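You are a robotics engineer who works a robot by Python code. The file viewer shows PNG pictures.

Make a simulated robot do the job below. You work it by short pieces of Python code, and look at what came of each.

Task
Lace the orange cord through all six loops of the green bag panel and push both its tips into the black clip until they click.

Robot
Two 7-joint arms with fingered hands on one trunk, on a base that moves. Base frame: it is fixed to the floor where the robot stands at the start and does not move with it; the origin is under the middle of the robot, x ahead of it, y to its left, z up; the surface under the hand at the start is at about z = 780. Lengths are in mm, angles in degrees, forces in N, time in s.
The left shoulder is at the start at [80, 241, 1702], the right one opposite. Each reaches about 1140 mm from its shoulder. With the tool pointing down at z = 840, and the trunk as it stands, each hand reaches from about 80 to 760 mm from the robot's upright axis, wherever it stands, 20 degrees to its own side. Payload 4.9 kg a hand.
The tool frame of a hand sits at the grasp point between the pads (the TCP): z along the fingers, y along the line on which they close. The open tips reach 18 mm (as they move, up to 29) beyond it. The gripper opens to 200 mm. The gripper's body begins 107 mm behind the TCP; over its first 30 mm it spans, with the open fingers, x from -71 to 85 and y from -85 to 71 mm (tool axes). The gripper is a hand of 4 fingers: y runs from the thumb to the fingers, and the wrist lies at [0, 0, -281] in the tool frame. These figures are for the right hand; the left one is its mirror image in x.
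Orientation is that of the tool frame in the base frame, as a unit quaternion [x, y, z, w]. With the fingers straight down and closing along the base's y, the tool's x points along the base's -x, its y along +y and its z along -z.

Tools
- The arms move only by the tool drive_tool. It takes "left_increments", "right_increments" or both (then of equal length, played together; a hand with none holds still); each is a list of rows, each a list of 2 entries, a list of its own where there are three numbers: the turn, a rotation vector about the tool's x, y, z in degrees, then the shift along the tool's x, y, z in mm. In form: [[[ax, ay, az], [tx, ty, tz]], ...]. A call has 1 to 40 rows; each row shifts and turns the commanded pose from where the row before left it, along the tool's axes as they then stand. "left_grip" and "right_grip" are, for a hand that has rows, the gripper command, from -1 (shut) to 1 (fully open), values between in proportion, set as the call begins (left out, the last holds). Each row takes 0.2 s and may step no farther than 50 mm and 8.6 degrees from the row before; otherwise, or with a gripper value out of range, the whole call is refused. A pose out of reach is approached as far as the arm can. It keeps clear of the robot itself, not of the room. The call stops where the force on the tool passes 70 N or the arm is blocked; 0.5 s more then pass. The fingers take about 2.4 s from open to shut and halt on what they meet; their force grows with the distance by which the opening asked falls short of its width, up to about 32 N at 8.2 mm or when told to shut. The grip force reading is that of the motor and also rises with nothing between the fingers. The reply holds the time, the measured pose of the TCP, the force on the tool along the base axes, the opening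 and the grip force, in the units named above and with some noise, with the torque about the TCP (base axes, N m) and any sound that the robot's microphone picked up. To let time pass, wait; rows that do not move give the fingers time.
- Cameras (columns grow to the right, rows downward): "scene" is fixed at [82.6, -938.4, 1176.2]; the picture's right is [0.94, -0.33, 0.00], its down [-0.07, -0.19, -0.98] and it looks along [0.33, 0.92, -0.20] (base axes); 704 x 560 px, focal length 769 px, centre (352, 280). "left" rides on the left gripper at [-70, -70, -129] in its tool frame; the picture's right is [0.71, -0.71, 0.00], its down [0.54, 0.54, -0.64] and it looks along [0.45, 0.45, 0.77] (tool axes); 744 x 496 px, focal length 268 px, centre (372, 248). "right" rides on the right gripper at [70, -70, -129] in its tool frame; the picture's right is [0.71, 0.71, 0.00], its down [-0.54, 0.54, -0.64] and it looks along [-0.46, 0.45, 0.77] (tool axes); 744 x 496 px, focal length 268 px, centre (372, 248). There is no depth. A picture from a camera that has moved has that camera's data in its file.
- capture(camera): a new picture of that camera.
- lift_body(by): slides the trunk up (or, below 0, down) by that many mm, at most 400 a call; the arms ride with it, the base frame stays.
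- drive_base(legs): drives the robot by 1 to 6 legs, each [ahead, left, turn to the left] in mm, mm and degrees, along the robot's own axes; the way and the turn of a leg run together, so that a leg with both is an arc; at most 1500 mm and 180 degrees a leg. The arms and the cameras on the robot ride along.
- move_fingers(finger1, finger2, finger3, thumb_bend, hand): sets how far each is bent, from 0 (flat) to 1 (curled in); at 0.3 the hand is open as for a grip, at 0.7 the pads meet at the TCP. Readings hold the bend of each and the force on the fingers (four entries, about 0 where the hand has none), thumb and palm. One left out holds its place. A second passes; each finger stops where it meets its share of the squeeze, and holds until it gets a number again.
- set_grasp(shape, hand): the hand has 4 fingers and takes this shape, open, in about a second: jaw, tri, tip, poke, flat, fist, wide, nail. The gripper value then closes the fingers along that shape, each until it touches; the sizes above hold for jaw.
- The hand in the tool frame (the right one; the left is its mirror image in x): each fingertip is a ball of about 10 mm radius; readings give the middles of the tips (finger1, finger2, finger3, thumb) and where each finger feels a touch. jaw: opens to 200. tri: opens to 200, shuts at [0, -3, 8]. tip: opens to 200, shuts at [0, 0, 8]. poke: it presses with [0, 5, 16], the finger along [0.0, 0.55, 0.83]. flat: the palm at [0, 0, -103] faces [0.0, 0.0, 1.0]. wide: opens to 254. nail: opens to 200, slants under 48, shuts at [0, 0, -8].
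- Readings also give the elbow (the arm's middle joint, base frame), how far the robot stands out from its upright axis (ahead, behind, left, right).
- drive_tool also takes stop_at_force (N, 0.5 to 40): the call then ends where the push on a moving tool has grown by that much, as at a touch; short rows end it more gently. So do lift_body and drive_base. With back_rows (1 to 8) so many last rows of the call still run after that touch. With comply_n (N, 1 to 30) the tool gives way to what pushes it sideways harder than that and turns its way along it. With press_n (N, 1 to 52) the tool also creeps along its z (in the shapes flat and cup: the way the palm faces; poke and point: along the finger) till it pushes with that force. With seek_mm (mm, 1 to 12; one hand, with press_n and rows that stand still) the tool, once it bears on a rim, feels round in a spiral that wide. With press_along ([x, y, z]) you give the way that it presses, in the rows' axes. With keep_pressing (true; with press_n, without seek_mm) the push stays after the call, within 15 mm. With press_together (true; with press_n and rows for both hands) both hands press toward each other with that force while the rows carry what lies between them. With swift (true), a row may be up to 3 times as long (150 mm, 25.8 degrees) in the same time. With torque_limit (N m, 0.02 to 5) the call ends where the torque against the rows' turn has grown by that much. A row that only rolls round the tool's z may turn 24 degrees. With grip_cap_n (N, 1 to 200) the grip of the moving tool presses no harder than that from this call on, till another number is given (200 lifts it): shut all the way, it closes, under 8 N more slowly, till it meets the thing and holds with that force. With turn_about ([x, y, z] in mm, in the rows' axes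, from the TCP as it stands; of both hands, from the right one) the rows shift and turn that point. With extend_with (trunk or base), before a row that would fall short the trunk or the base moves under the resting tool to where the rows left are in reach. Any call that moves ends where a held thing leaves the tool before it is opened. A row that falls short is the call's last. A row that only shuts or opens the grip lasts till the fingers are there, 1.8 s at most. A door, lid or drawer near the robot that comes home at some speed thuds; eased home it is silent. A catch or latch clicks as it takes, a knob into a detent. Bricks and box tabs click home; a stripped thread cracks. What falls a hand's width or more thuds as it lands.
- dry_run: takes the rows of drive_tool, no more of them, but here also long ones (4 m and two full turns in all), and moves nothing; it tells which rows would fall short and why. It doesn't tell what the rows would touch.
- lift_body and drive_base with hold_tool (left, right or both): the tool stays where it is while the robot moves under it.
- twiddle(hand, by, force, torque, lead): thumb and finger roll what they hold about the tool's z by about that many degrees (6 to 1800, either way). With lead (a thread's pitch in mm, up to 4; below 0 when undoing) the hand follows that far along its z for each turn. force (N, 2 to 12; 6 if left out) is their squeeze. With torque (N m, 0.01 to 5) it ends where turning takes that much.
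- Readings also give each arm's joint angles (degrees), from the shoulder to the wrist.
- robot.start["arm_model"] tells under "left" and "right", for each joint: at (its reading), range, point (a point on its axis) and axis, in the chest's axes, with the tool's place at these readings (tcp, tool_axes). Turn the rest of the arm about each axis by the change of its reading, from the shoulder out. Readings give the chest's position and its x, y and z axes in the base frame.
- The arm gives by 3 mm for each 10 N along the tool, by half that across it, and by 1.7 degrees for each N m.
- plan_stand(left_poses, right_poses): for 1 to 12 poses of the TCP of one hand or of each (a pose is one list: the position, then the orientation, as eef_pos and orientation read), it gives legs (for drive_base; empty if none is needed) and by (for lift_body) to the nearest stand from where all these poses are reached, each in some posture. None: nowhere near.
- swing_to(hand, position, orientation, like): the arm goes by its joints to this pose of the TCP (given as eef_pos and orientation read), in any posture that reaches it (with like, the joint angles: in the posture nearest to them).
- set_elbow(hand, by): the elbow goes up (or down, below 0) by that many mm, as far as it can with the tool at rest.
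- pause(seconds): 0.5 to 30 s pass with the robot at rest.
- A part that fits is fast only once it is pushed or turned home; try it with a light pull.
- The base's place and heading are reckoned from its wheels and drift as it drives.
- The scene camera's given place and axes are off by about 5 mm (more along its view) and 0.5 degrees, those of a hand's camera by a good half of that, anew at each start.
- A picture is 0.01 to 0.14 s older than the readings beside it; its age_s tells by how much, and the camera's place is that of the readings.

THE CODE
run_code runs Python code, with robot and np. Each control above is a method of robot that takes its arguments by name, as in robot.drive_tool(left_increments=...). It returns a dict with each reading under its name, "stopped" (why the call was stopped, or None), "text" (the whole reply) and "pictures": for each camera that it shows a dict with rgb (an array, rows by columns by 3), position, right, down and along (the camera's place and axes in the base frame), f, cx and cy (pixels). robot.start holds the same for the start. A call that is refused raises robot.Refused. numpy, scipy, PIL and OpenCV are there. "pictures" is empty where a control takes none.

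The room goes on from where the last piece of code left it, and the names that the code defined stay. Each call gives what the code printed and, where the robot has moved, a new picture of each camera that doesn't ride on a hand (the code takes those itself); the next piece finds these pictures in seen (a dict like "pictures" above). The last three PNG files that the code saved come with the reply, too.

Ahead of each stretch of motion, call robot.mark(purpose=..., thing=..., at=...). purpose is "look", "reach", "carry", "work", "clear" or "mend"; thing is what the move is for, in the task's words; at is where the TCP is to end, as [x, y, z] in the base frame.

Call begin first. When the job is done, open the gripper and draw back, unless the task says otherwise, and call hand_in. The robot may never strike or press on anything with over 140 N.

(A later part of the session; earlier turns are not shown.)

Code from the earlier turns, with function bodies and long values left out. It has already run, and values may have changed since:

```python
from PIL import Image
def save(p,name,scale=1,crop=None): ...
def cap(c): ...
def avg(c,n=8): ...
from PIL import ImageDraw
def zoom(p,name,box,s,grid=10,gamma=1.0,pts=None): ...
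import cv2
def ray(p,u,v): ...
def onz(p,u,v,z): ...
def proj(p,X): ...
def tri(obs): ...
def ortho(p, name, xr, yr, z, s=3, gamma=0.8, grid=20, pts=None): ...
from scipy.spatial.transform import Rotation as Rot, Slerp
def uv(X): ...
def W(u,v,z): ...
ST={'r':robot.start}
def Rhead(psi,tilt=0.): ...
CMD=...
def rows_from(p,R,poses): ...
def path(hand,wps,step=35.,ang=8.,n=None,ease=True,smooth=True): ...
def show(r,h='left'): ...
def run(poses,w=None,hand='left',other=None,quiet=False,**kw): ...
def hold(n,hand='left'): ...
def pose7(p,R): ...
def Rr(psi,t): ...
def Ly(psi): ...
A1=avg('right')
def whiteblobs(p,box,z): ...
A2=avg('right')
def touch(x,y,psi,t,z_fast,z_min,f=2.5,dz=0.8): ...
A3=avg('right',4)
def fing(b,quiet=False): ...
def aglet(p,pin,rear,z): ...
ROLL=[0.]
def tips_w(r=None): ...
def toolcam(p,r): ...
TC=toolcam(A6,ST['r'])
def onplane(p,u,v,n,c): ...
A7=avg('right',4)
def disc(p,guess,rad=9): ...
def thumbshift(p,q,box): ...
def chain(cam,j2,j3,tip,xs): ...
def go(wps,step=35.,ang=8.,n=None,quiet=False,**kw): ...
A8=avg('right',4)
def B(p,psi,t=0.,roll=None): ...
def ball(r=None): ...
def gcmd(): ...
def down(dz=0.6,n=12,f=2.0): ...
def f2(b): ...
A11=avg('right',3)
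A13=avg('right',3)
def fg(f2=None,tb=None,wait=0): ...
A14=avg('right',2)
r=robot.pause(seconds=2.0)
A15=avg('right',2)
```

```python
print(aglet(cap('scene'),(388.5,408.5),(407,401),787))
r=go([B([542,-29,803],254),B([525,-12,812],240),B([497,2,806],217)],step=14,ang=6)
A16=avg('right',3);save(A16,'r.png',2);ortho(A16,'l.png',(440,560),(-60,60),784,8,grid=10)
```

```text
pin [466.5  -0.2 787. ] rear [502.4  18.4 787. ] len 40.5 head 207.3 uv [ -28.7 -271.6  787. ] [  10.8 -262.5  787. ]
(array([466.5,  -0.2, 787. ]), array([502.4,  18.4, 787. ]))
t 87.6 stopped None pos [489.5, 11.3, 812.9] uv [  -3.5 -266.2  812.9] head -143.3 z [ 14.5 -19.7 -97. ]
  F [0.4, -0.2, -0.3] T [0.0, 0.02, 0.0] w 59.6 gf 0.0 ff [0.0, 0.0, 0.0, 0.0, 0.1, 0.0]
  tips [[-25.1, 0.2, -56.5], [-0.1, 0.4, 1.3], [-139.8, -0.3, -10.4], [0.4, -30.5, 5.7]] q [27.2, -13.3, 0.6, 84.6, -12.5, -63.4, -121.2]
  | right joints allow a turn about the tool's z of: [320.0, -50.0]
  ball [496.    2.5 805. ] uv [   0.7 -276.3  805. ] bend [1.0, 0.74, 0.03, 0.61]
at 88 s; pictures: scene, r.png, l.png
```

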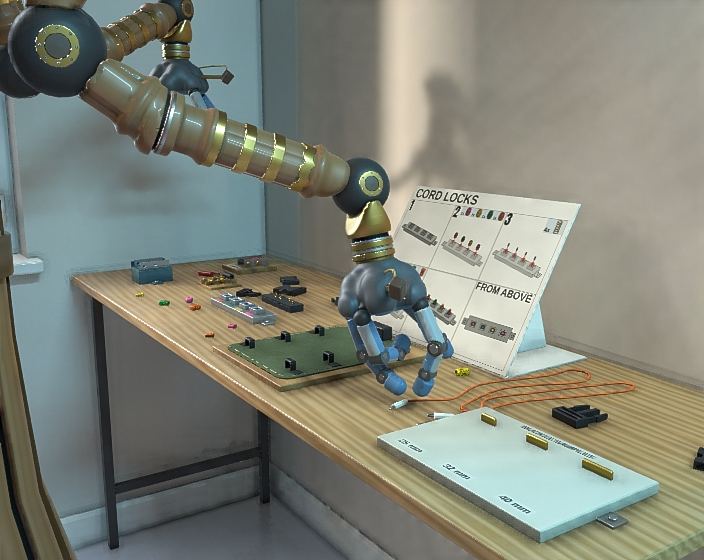

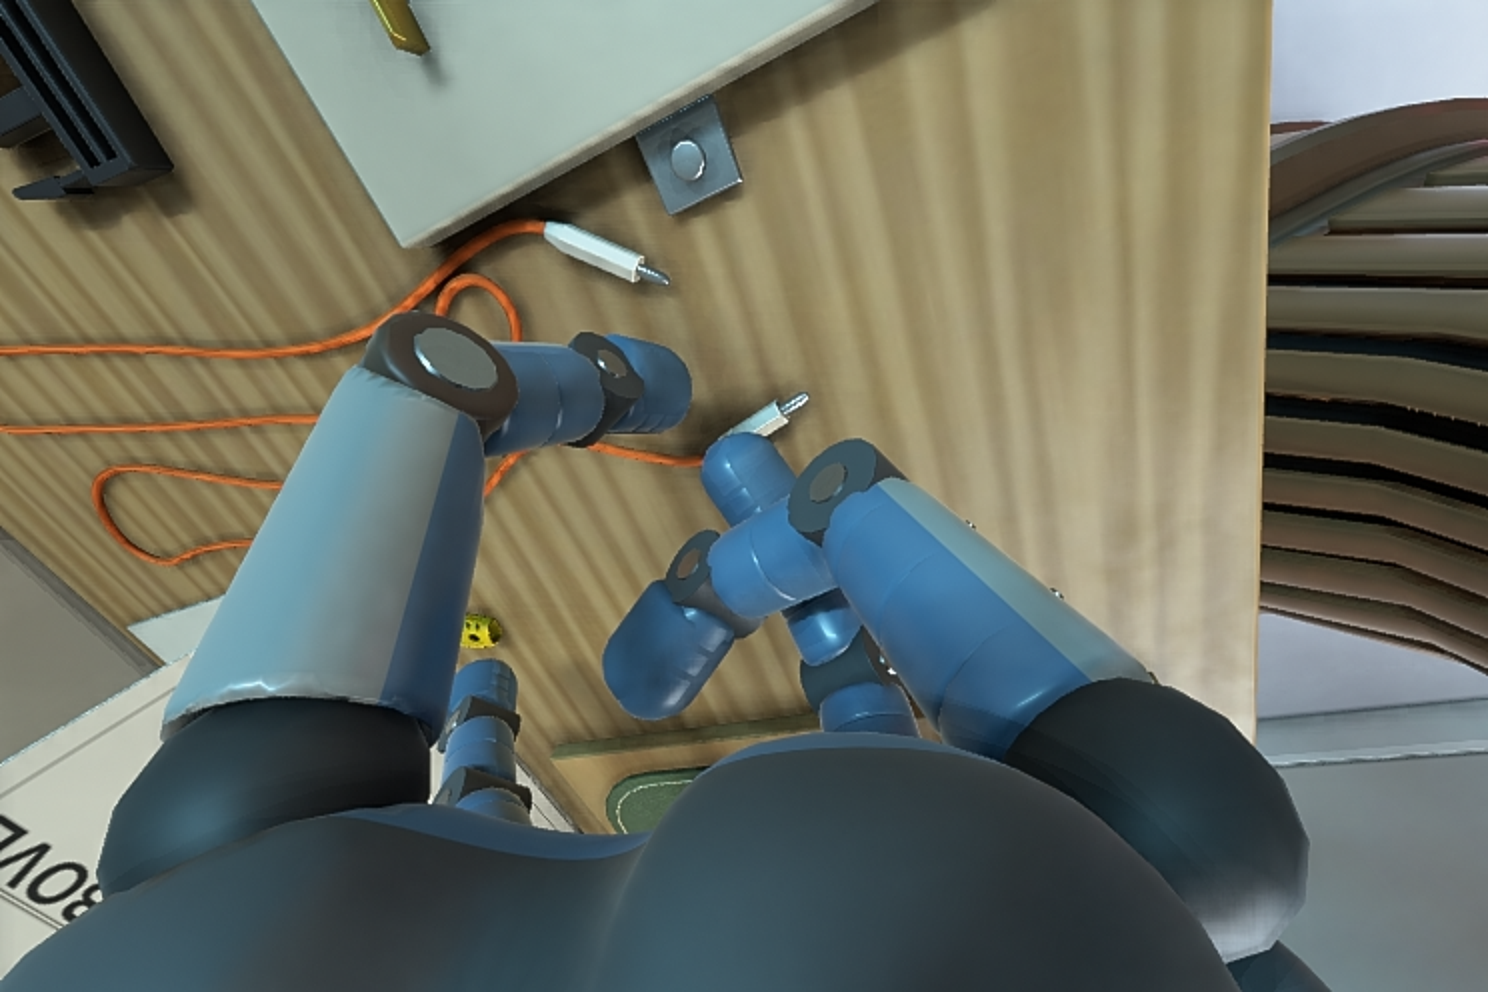

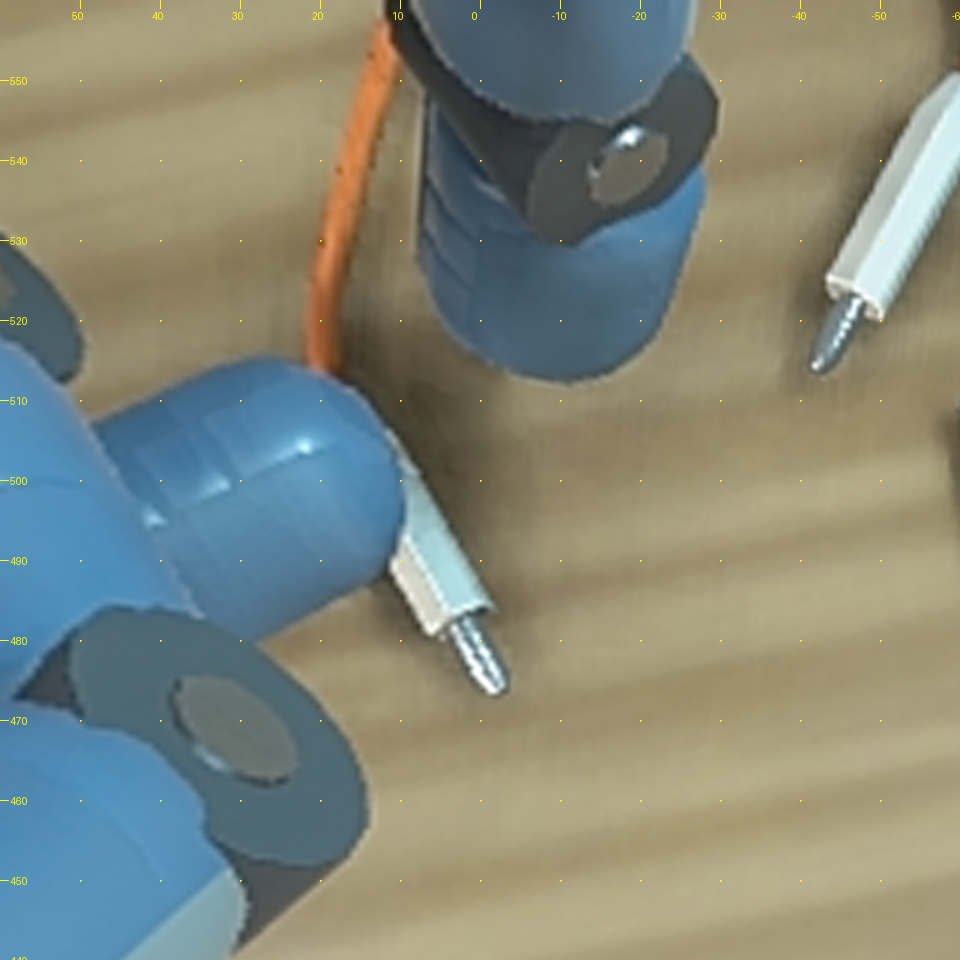

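```python
from scipy.optimize import least_squares
views={'A1':A1,'A2':A2,'A3':A3,'A7':A7,'A8':A8,'A11':A11,'A13':A13,'A15':A15,'A16':A16}
def ortho_arr(p,xr,yr,z,s):
    xs=xr[1]-(np.arange(int((xr[1]-xr[0])*s))+.5)/s; ys=yr[1]-(np.arange(int((yr[1]-yr[0])*s))+.5)/s
    X,Y=np.meshgrid(xs,ys,indexing='ij');P=np.stack([X,Y,np.full_like(X,z)],-1)
    q=proj(p,P).astype(np.float32); q[((P-p['position'])@p['along'])<10]=-100
    return cv2.remap(p['rgb'],q[...,0],q[...,1],cv2.INTER_CUBIC)
tiles=[]
for k,p in views.items():
    a=ortho_arr(p,(480,520),(-90,-50),782.5,8); im=Image.fromarray(a);d=ImageDraw.Draw(im);d.text((4,4),k,fill=(255,0,0))
    for t in range(0,321,40): d.line([(t,0),(t,320)],fill=(255,255,0),width=1) if t==160 else None
    d.line([(0,160),(320,160)],fill=(255,255,0))
    tiles.append(np.array(im))
Image.fromarray(np.vstack([np.hstack(tiles[i:i+3]) for i in (0,3,6)])).save('l.png')
```

```text
at 88 s; pictures: l.png
```

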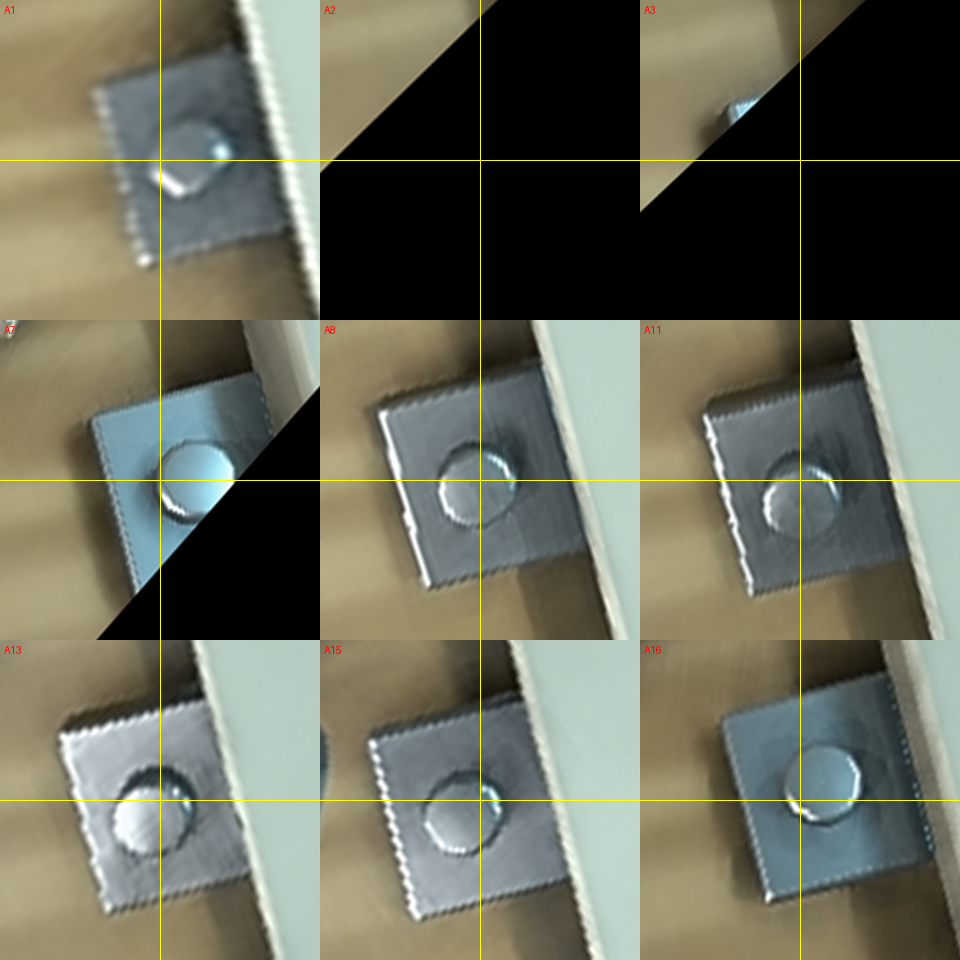

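```python
def t2px(k,c,r_,z=782.5): return proj(views[k],np.array([520-r_/8,-50-c/8,z]))
OBS=[]
for k,q in {'A1':(95,91),'A7':(92,97),'A8':(60,91),'A11':(65,94),'A13':(60,94),'A15':(51,100),'A16':(81,77)}.items(): OBS.append((k,'t1',t2px(k,*q)))
for k,q in {'A1':(143,265),'A8':(107,268),'A11':(111,276),'A13':(107,273),'A15':(97,279),'A16':(128,262)}.items(): OBS.append((k,'t2',t2px(k,*q)))
for k,n,q in [('A1','pinA',(482.3,158.7)),('A2','pinA',(420.5,158.5)),('A3','pinA',(415.3,187)),('A1','rearA',(457.2,176.7)),('A2','rearA',(374.5,192.5)),('A3','rearA',(364.5,223)),('A2','pinB0',(307.5,28.5)),('A2','rearB0',(266.5,93))]: OBS.append((k,n,np.array(q,float)))
OBS.append(('A1','pinB0',proj(A1,np.array([500.7,-35.0,785]))))
OBS.pop()
for k,n,X in [('A8','pinB',(512.5,-39.2)),('A11','pinB',(511.7,-40.2)),('A13','pinB',(512.2,-39.6)),('A16','pinB',(513.4,-41.8)),('A8','rearB',(548.3,-58.8)),('A11','rearB',(547.3,-59.3)),('A13','rearB',(548,-59.6)),('A15','rearB',(547.6,-57.5))]: OBS.append((k,n,proj(views[k],np.array([*X,784.]))))
def corr(p,d):
    C=np.stack([p['right'],p['down'],p['along']],1)
    q=dict(p);q['position']=p['position']+C@d[:3];C2=C@Rot.from_rotvec(np.radians(d[3:6])).as_matrix()
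    q['right'],q['down'],q['along']=C2.T;return q
def calib(OBS,zs,views):
    names=sorted({n for _,n,_ in OBS})
    X0=np.array([np.mean([onz(views[k],*q,zs.get(n,(784,0))[0]) for k,m,q in OBS if m==n],0) for n in names])
    def res(x):
        X=x[6:].reshape(-1,3);cv={k:corr(v,x[:6]) for k,v in views.items()}
        r=[(proj(cv[k],X[names.index(n)])-q)/0.8 for k,n,q in OBS]
        return np.concatenate(r+[x[:3]/3,x[3:6]/0.3,[(X[i,2]-zs[n][0])/zs[n][1] for i,n in enumerate(names) if n in zs]])
    s=least_squares(res,np.r_[np.zeros(6),X0.ravel()],loss='soft_l1')
    J=s.jac;sd=np.sqrt(np.diag(np.linalg.inv(J.T@J)))
    print('delta',np.round(s.x[:6],2).tolist(),'sd',np.round(sd[:6],2).tolist(),'rms px %.2f'%(0.8*np.sqrt(np.mean(res(s.x)[:2*len(OBS)]**2))))
    return s.x[:6],dict(zip(names,s.x[6:].reshape(-1,3)))
ZS={'t1':(782.5,1),'t2':(782.5,1),**{n:(784,.3) for n in ['pinA','rearA','pinB0','rearB0','pinB','rearB']}}
DL,PT=calib(OBS,ZS,views);print(PT)
print(np.stack([TC['right'],TC['down'],TC['along']],1)@DL[:3])
ortho(corr(A16,DL),'l.png',(440,560),(-60,60),784,8,grid=10)
```

```text
delta [1.31, -0.4, 2.31, 0.01, 0.63, 0.09] sd [0.83, 0.69, 1.2, 0.15, 0.19, 0.2] rms px 0.70
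{'pinA': array([498.4,  59.1, 784. ]), 'pinB': array([509.6, -40.7, 784.1]), 'pinB0': array([496.6, -31.5, 784. ]), 'rearA': array([539.8,  58. , 784. ]), 'rearB': array([545. , -59.4, 784. ]), 'rearB0': array([538.3, -32.1, 784. ]), 't1': array([505.9, -58.3, 782.7]), 't2': array([484. , -64.4, 783.3])}
[0.1 1.8 2. ]
at 88 s; pictures: l.png
```

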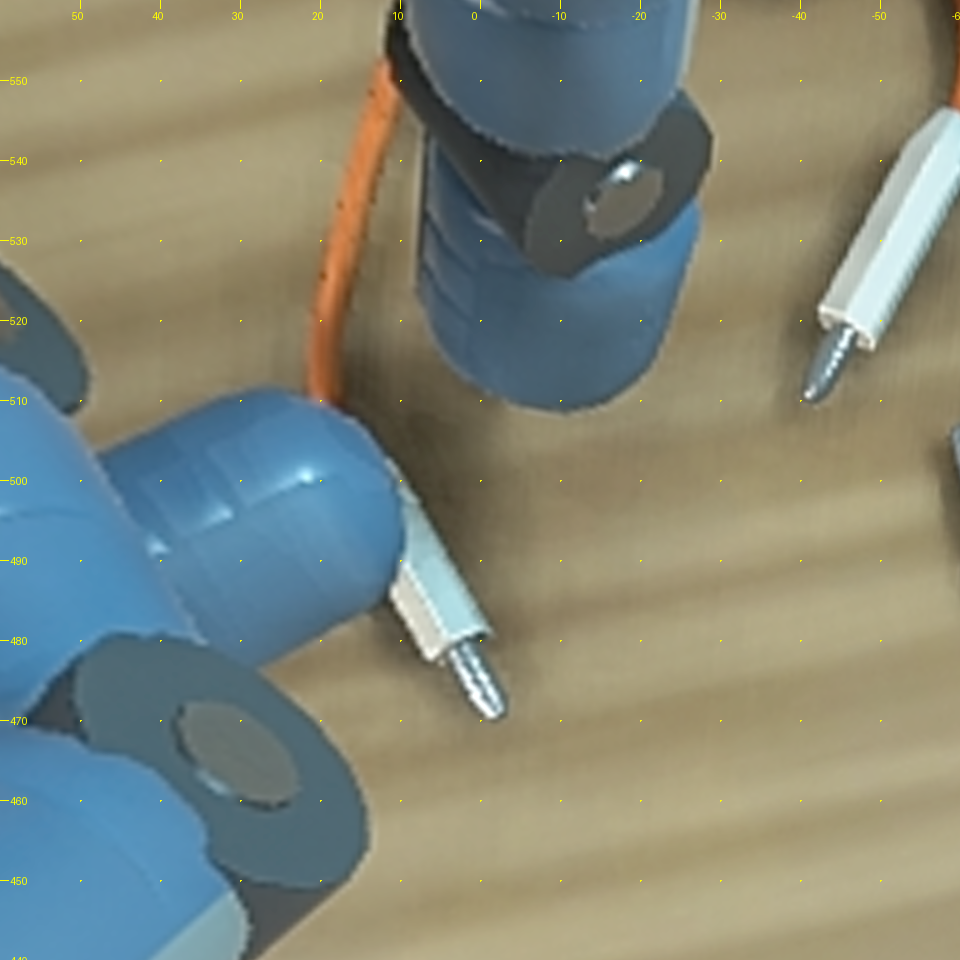

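```python
def eye(n=2): return corr(avg('right',n),DL)
robot.mark(purpose='mend',thing='first tip of the orange cord',at=[484,20,792])
r=go([B([489.5,11.5,799],209),B([488.7,12.4,793],209)],step=6)
r=go([B([488.7,12.4,787.5],209)],step=2,quiet=True)
E=eye();zoom(E,'r.png',(300,130,440,260),8);ortho(E,'l.png',(455,535),(-30,50),784,12,grid=5,pts=[ball(),*tips_w()[[1,3]]])
zoom(avg('scene',2),'s.png',(360,360,450,430),12)
```

```text
t 89.1 stopped None pos [482.6, 21.3, 799.9] uv [  -7.7 -254.8  799.9] head -151.1 z [ 11.5 -21.6 -97. ]
  F [0.5, 0.5, 0.5] T [-0.01, -0.01, 0.0] w 59.6 gf 0.2 ff [0.1, 0.0, 0.0, 0.1, 0.0, 0.1]
  tips [[-25.1, 0.2, -56.5], [-0.1, 0.4, 1.3], [-139.8, -0.3, -10.4], [0.4, -30.5, 5.7]] q [27.5, -12.4, -1.8, 81.7, -14.6, -63.7, -110.6]
  | right joints allow a turn about the tool's z of: [310.0, -60.0]
  ball [487.9  11.7 792. ] uv [  -5.  -265.4  792. ] bend [1.0, 0.74, 0.03, 0.61]
  ball [488.6  12.6 787.9] uv [  -4.1 -264.7  787.9] bend [1.0, 0.74, 0.03, 0.61]
at 90 s; pictures: scene, r.png, l.png, s.png
```

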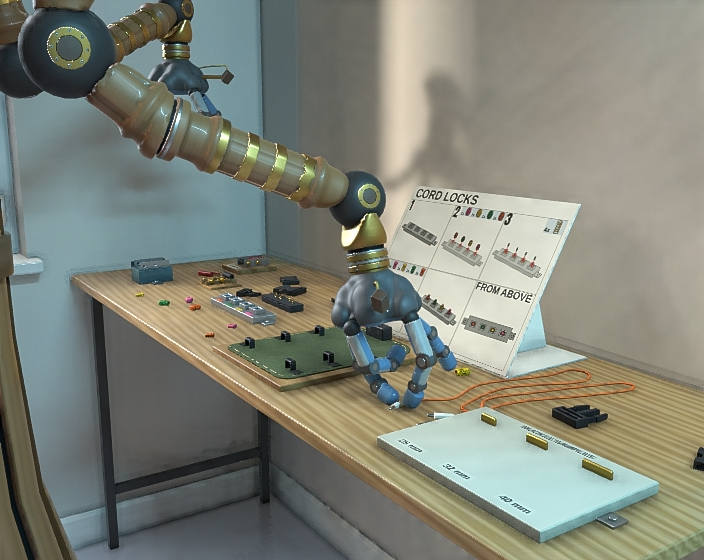

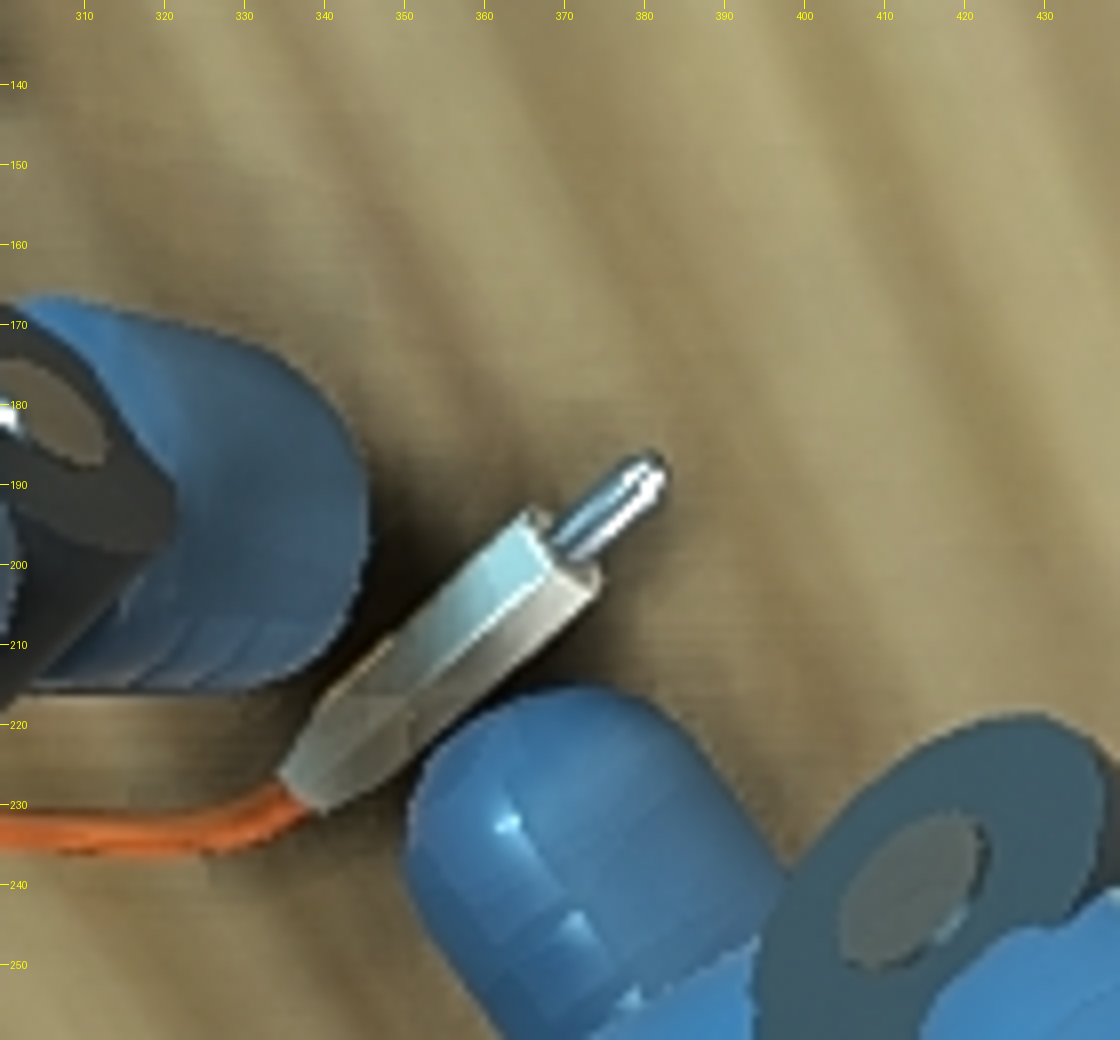

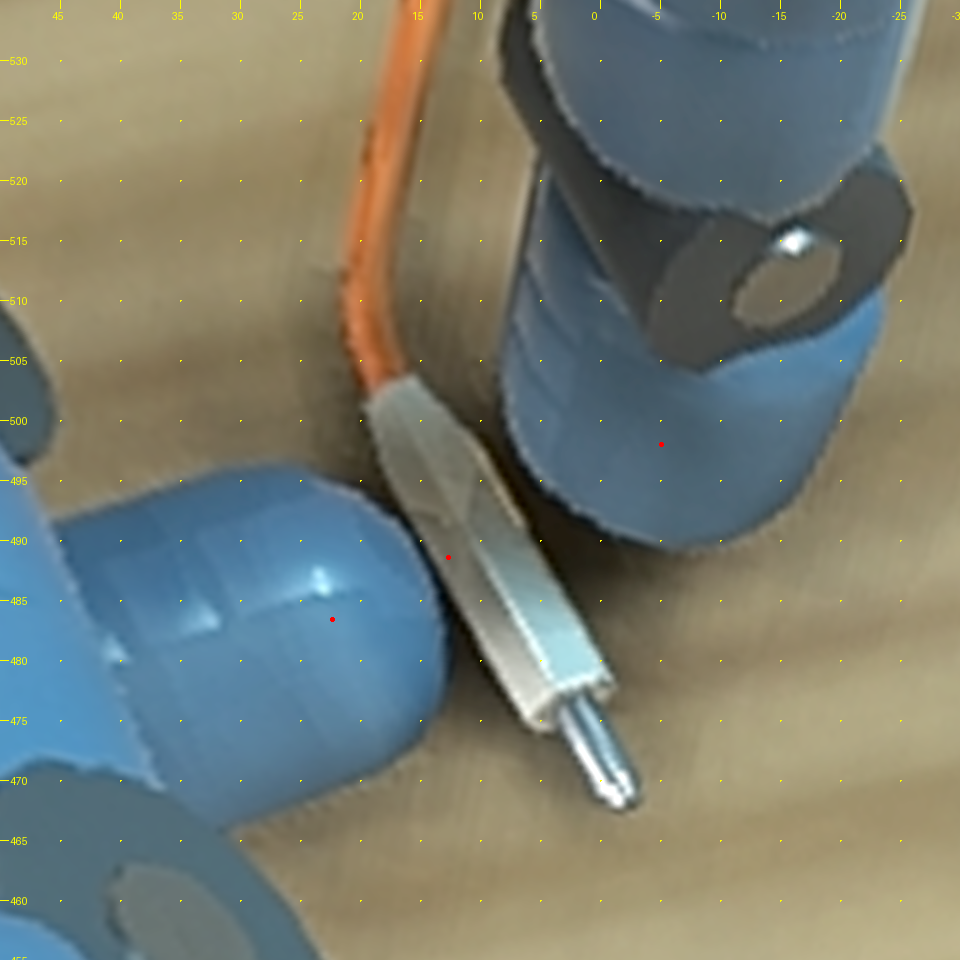

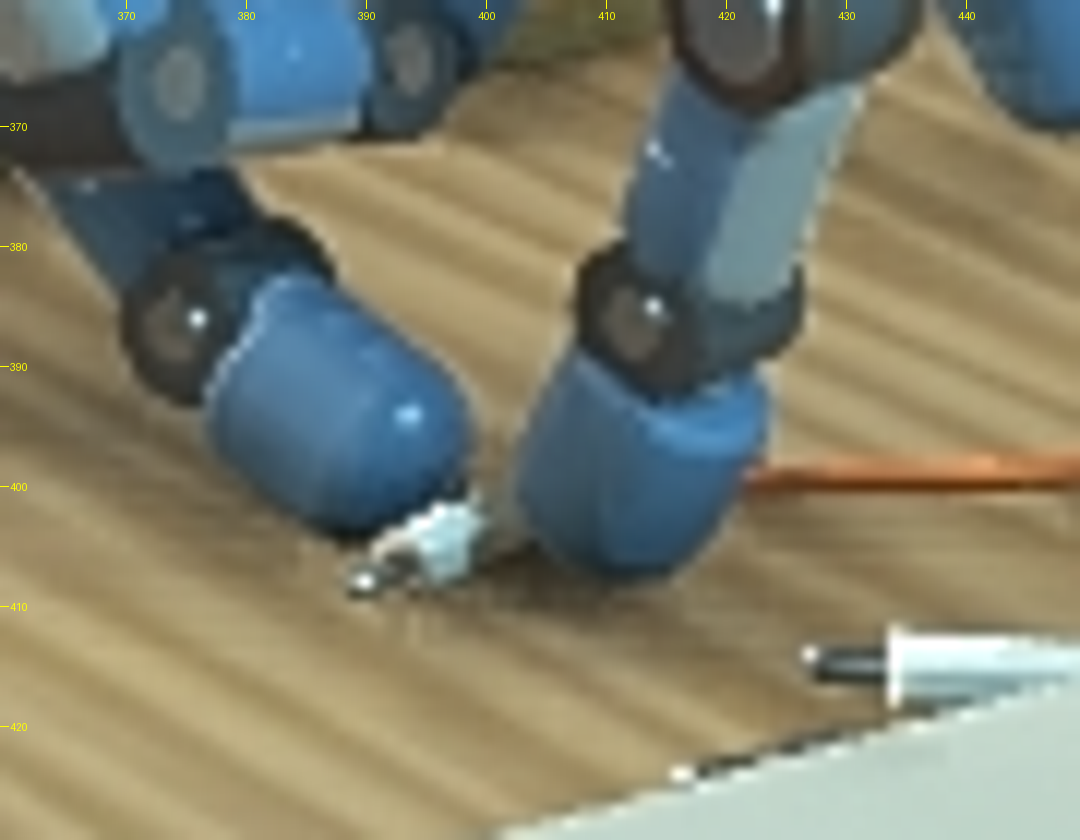

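```python
r=down(n=10,f=1.5)
r=fg(None,0.638)
E=eye(1);zoom(E,'r.png',(300,130,440,260),8)
r=fg(None,0.665);show(r,'right')
E=eye();zoom(E,'l.png',(300,130,440,260),8)
zoom(avg('scene',2),'s.png',(360,360,450,430),12)
```

```text
t 92.3 stopped stopped in row 8 (right hand): the force on the tool changed by as much as was asked; the commanded pose now lies on the row's line, as far along as the tool got pos [483.5, 22.3, 792.2] uv [  -6.6 -254.   792.2] head -151.1 z [ 11.5 -21.6 -97. ]
  F [0.5, -0.7, 1.7] T [0.0, -0.02, 0.0] w 59.6 gf 1.0 ff [0.0, 2.2, 0.0, 0.1, 0.0, 0.0]
  tips [[-25.1, 0.2, -56.5], [-0.1, 0.4, 1.3], [-139.8, -0.3, -10.4], [0.4, -30.5, 5.7]] q [27.4, -11.8, -1.7, 80.0, -14.7, -62.5, -110.2]
  | right_touch: [-, [-0.4, -2.3, 12.1], -, -]
  | right joints allow a turn about the tool's z of: [310.0, -70.0]
  | stopped in row 8 (right hand): the force on the tool changed by as much as was asked; the commanded pose now lies on the row's line, as far along as the tool got
  ball [488.8  12.7 784.3] uv [  -3.9 -264.6  784.3] tips [[483.5  22.4 790.8]
 [498.1  -5.  794.1]]
93.5 [1.0, 0.74, 0.03, 0.64] [-0.1, 2.1, 1.4] [-0.2, -20.0, 2.4] [0.0, 1.0, 0.1, 0.0, 0.1, 0.1] [None, [-1.1, -2.0, 11.1], None, None]
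95.0 [1.0, 0.73, 0.03, 0.67] [0.1, 2.8, 4.2] [-0.8, -12.7, 2.3] [0.0, 9.2, 0.1, 0.1, 6.2, 0.0] [None, [0.0, -1.8, 9.9], None, [-0.8, -7.4, 8.6]]
t 95.0 stopped None pos [483.4, 23.5, 794.0] uv [  -6.4 -252.9  794. ] head -151.1 z [ 12.  -21.7 -96.9]
  F [-2.2, 1.7, 6.4] T [-0.06, -0.06, 0.0] w 50.1 gf 8.3 ff [0.0, 9.2, 0.1, 0.1, 6.2, 0.0]
  tips [[-25.1, 0.2, -56.5], [0.1, 2.8, 4.2], [-139.8, -0.3, -10.4], [-0.8, -12.7, 2.3]] q [27.4, -11.9, -1.8, 80.4, -14.7, -62.7, -110.1]
  | right_touch: [-, [0.0, -1.8, 9.9], -, [-0.8, -7.4, 8.6]]
at 95 s; pictures: scene, r.png, l.png, s.png
```

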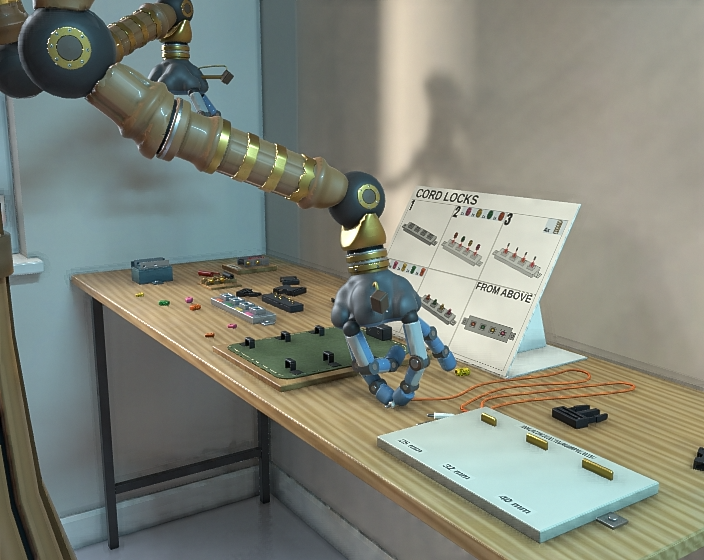

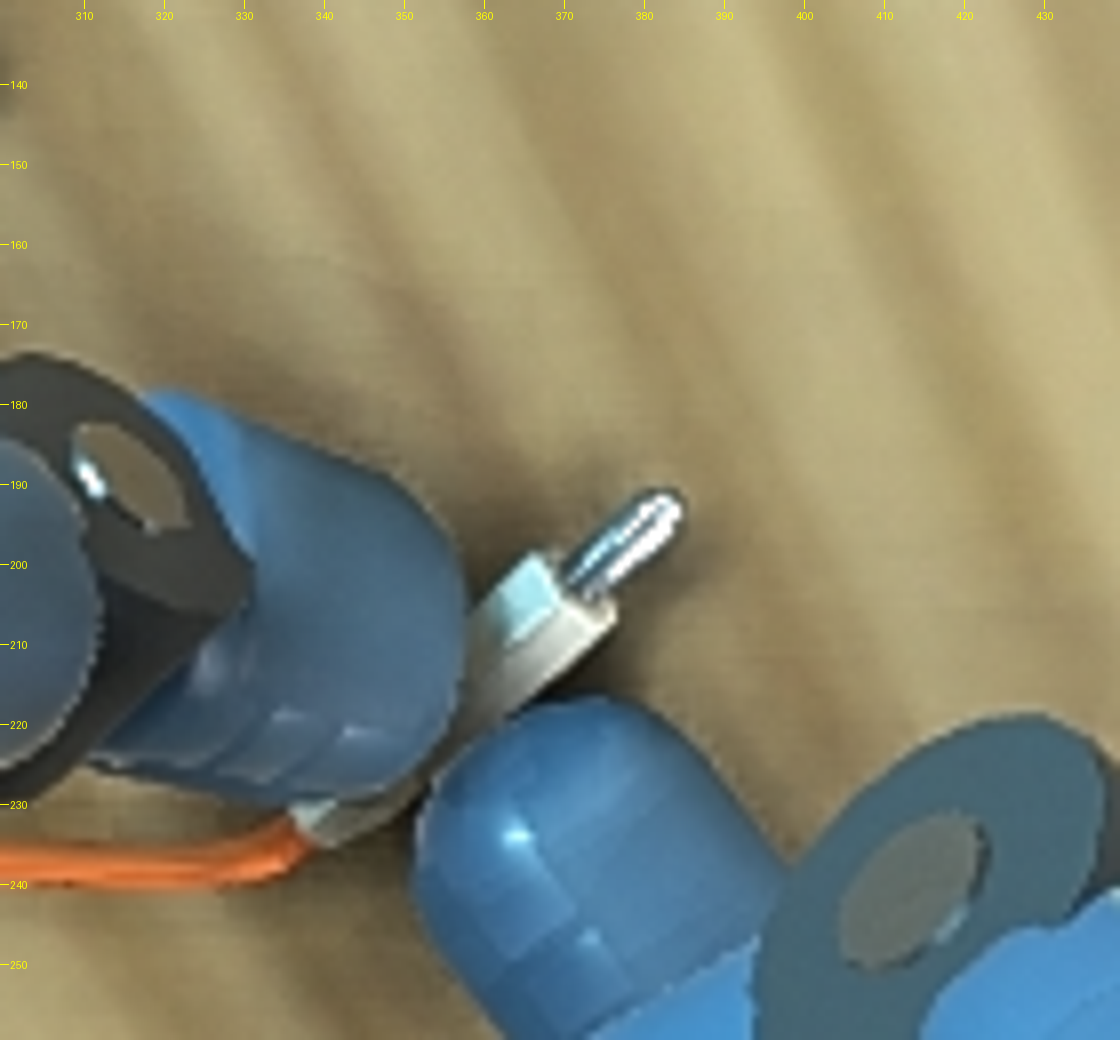

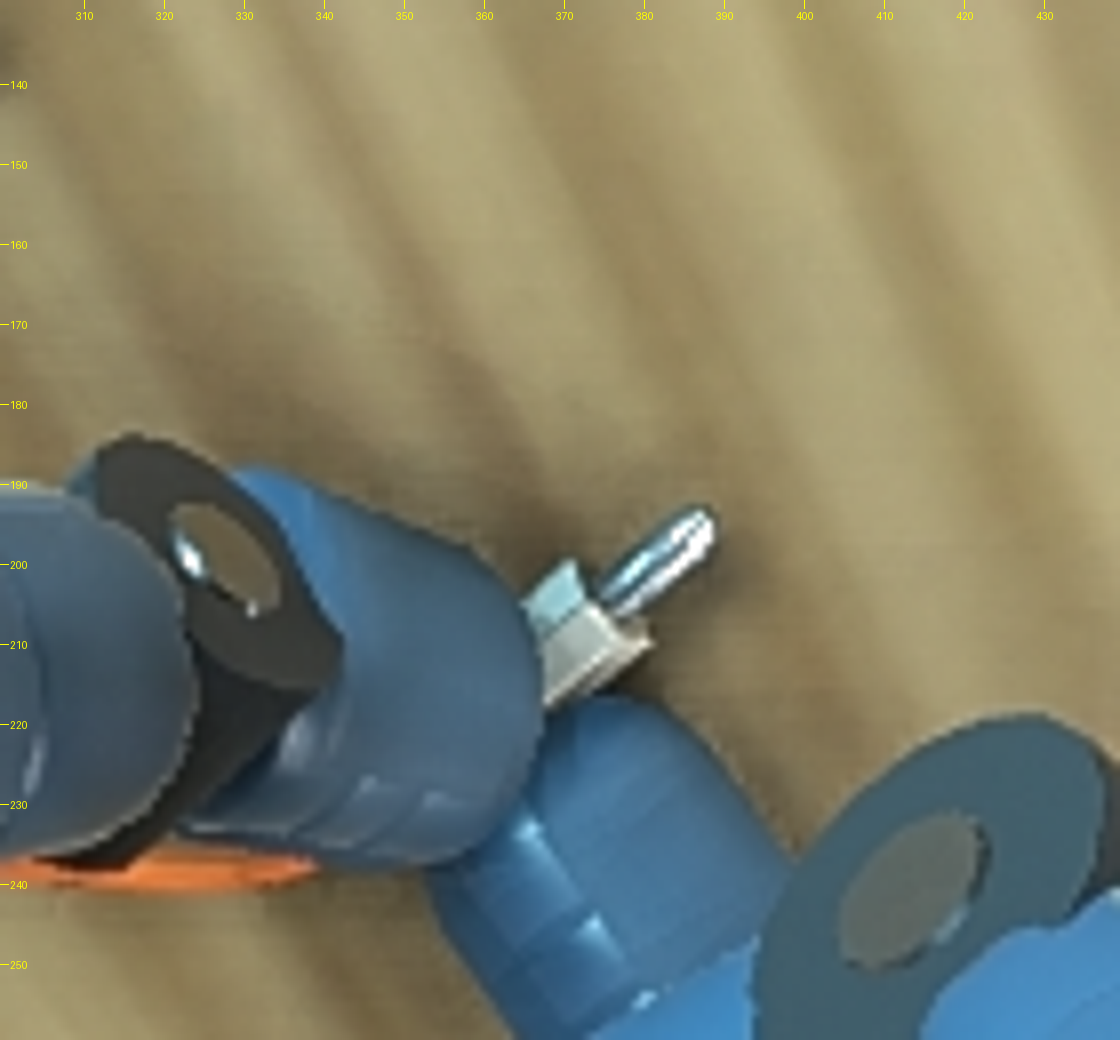

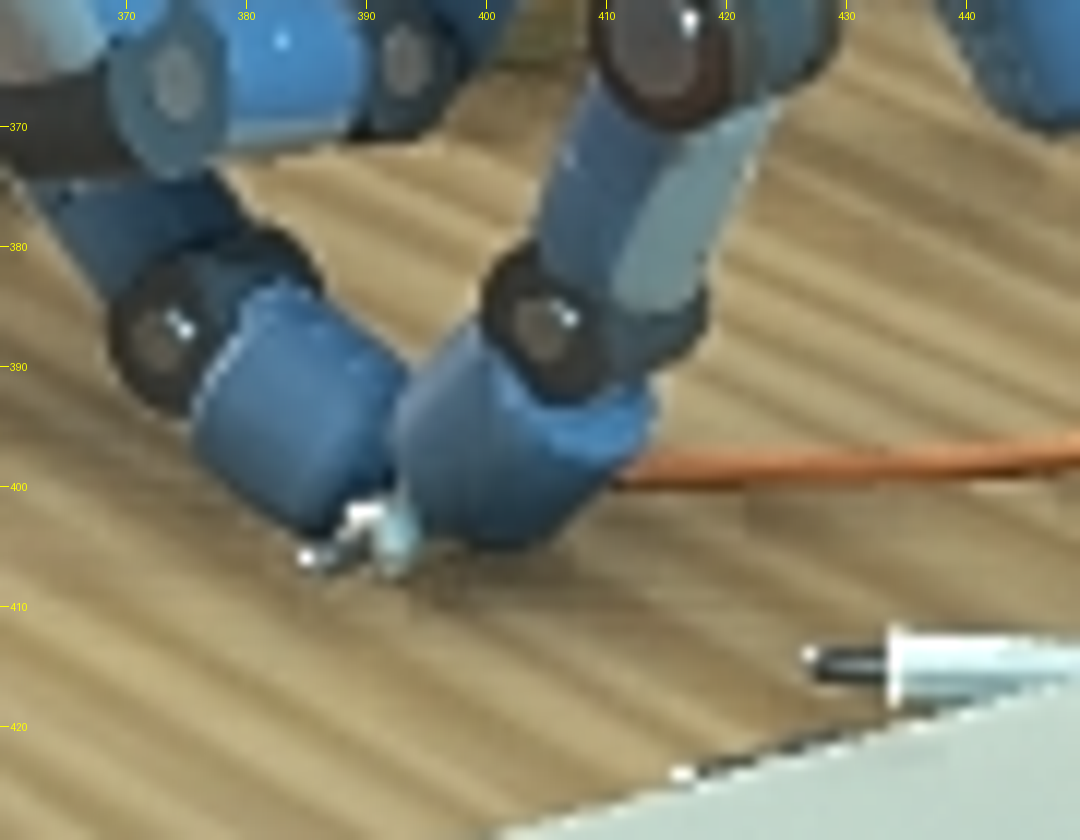

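```python
robot.mark(purpose='carry',thing='first tip of the orange cord',at=list(W(-105,-71,812)))
p,Rm=CMD['right']
r=run([(p+np.array([0,0,z]),Rm) for z in [0.8,1.6,2.4,3.4,4.6,6,8]],hand='right');print(ball(),r['right_bend'])
E=eye();zoom(E,'l.png',(300,130,440,260),8)
zoom(avg('scene',2),'s.png',(360,360,450,430),12)
```

```text
t 97.1 stopped stopped in row 7 (right hand): the held thing left the tool; the commanded pose is now the measured one pos [483.2, 22.2, 798.6] uv [  -6.9 -254.1  798.6] head -151.1 z [ 11.9 -21.3 -97. ]
  F [-0.3, -0.4, -0.4] T [0.0, 0.0, 0.0] w 53.9 gf 0.0 ff [0.0, 0.0, 0.0, 0.0, 0.1, 0.0]
  tips [[-25.1, 0.2, -56.5], [-0.2, 2.2, 2.4], [-139.8, -0.3, -10.4], [0.5, -16.0, 5.4]] q [27.3, -12.3, -1.7, 81.6, -14.6, -63.6, -110.4]
  | right joints allow a turn about the tool's z of: [310.0, -70.0]
  | stopped in row 7 (right hand): the held thing left the tool; the commanded pose is now the measured one
[488.5  12.6 790.7] [1.0, 0.74, 0.03, 0.66]
at 98 s; pictures: scene, l.png, s.png
```

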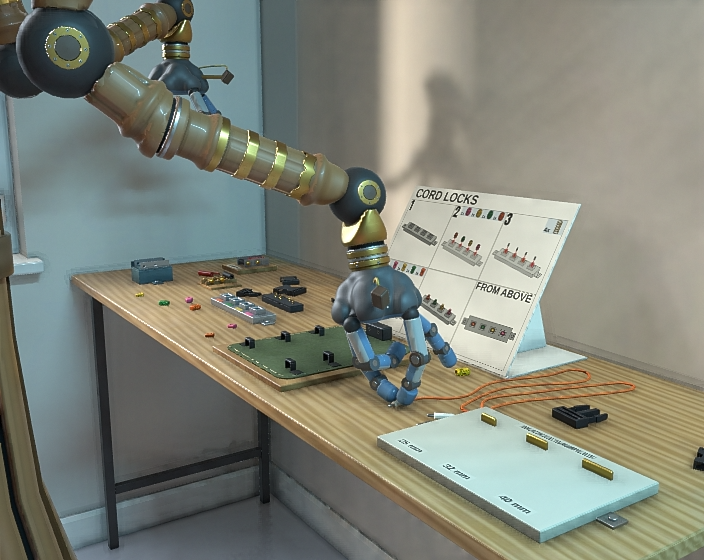

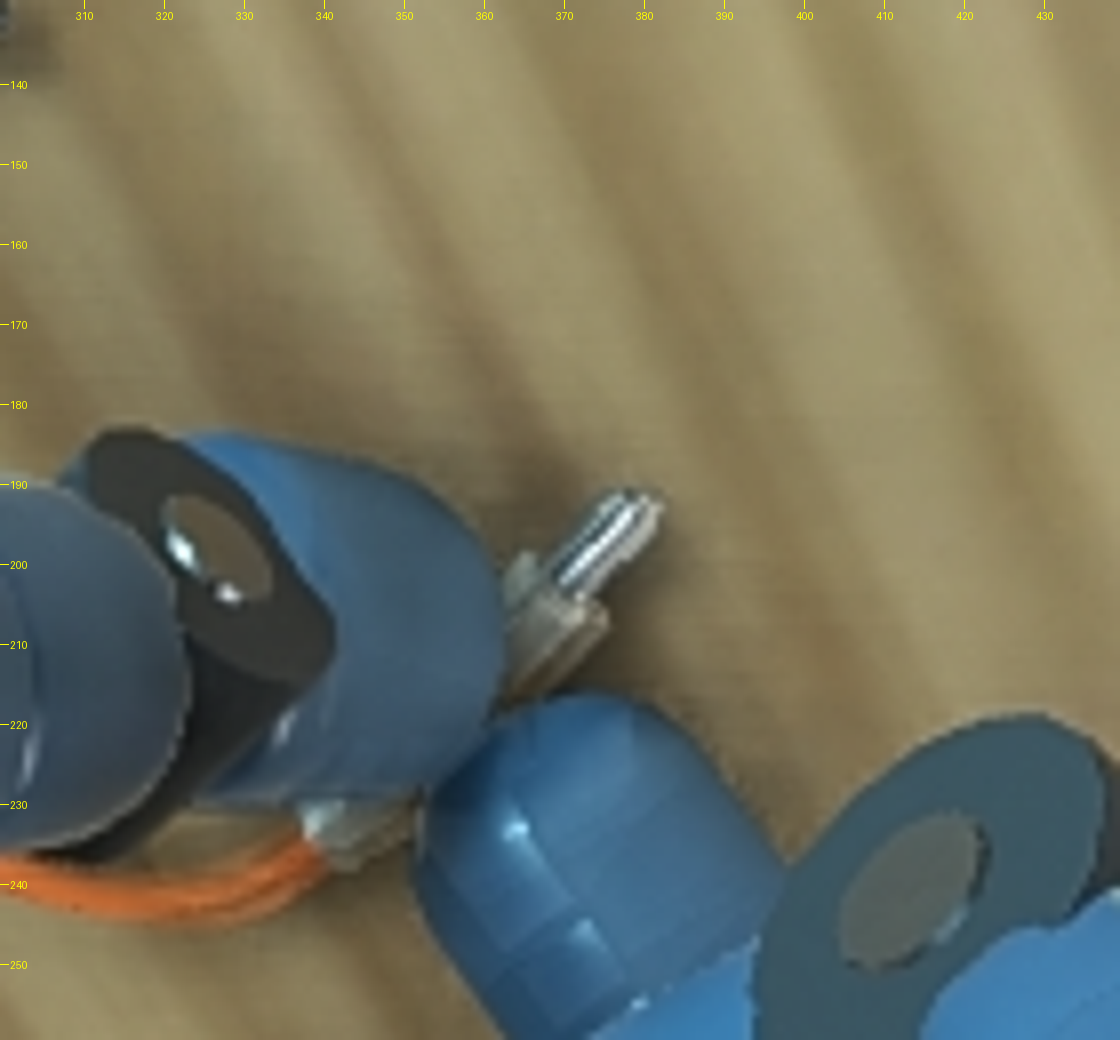

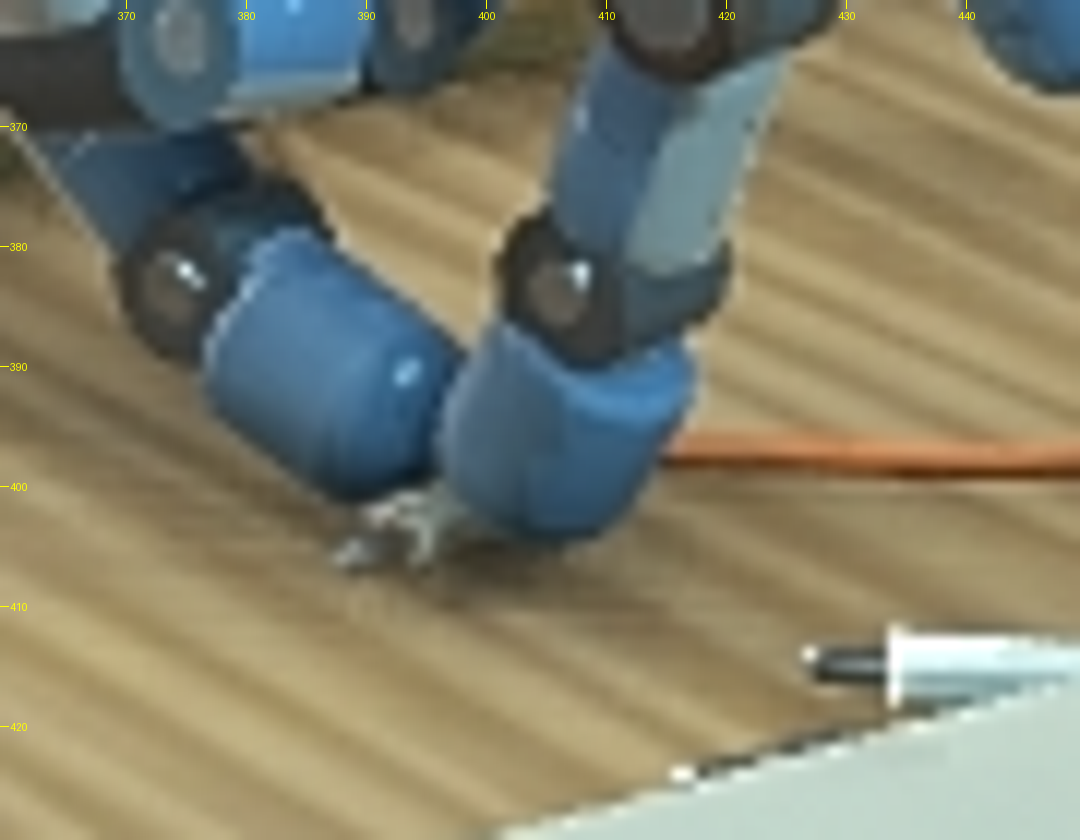

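```python
robot.mark(purpose='mend',thing='first tip of the orange cord',at=[489,11,790])
r=go([B([488.5,12.5,805],209),B([489,11,845],209,0,0)],step=15,ang=5)
p,Rm=CMD['right'];t0=r['time_s']
r=run([(p+np.array([0,0,0.3]),Rm)],hand='right',w=30);print('dt',r['time_s']-t0,r['right_bend'],r['right_shape'])
r=robot.set_grasp(shape='nail',hand='right');ST['r']=r;show(r,'right')
```

```text
t 99.8 stopped None pos [484.6, 18.6, 854.8] uv [  -6.5 -257.9  854.8] head -150.9 z [   0.1   -0.4 -100. ]
  F [0.3, 0.8, -0.3] T [0.01, 0.01, -0.01] w 56.6 gf 0.0 ff [0.1, 0.0, 0.2, 0.0, 0.0, 0.0]
  tips [[-25.1, 0.2, -56.5], [-0.6, 0.1, 1.8], [-139.8, -0.3, -10.4], [-0.3, -18.6, 6.7]] q [30.0, -11.0, 4.3, 89.9, 0.7, -78.8, -125.1]
  | right joints allow a turn about the tool's z of: [320.0, -50.0]
  ball [488.8  11.  844.5] uv [  -4.2 -266.3  844.5] bend [1.0, 0.74, 0.03, 0.68]
t 102.8 stopped None pos [485.2, 19.1, 856.3] uv [  -5.8 -257.6  856.3] head -150.9 z [   0.1   -0.4 -100. ]
  F [0.0, -0.3, -0.2] T [-0.03, 0.01, -0.02] w 29.8 gf 0.1 ff [0.0, 0.0, 0.1, 0.1, 0.0, 0.1]
  tips [[24.5, 0.8, 8.1], [0.1, 25.5, 8.2], [-24.7, 0.2, 8.6], [-0.1, -24.0, 8.2]] q [30.0, -11.0, 4.3, 90.1, 0.7, -79.0, -125.1]
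  | right joints allow a turn about the tool's z of: [320.0, -50.0]
dt 3.0 [0.64, 0.64, 0.64, 0.64] jaw
t 103.7 stopped None pos [485.2, 19.1, 856.4] uv [  -5.8 -257.6  856.4] head -150.9 z [   0.1   -0.4 -100. ]
  F [0.0, 0.2, -0.9] T [0.01, 0.01, 0.01] w 190.5 gf 0.0 ff [0.1, 0.1, 0.0, 0.1, 0.1, 0.1]
  tips [[143.6, -0.1, -10.9], [0.6, 107.6, 8.6], [-143.4, 0.0, -11.6], [-0.1, -108.2, 9.1]] q [30.0, -11.0, 4.3, 90.1, 0.7, -79.0, -125.1]
at 104 s; pictures: scene
```

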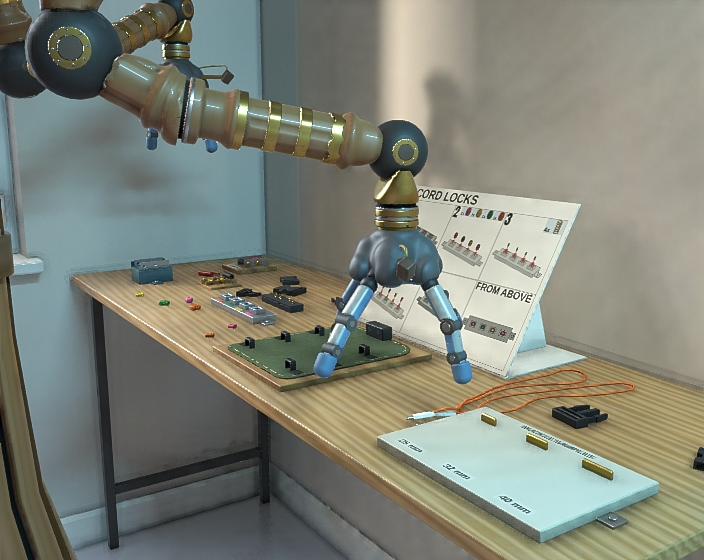

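```python
E=eye();save(E,'r.png',2);ortho(E,'l.png',(440,640),(-100,100),784,5,grid=10)
```

```text
at 107 s; pictures: r.png, l.png
```

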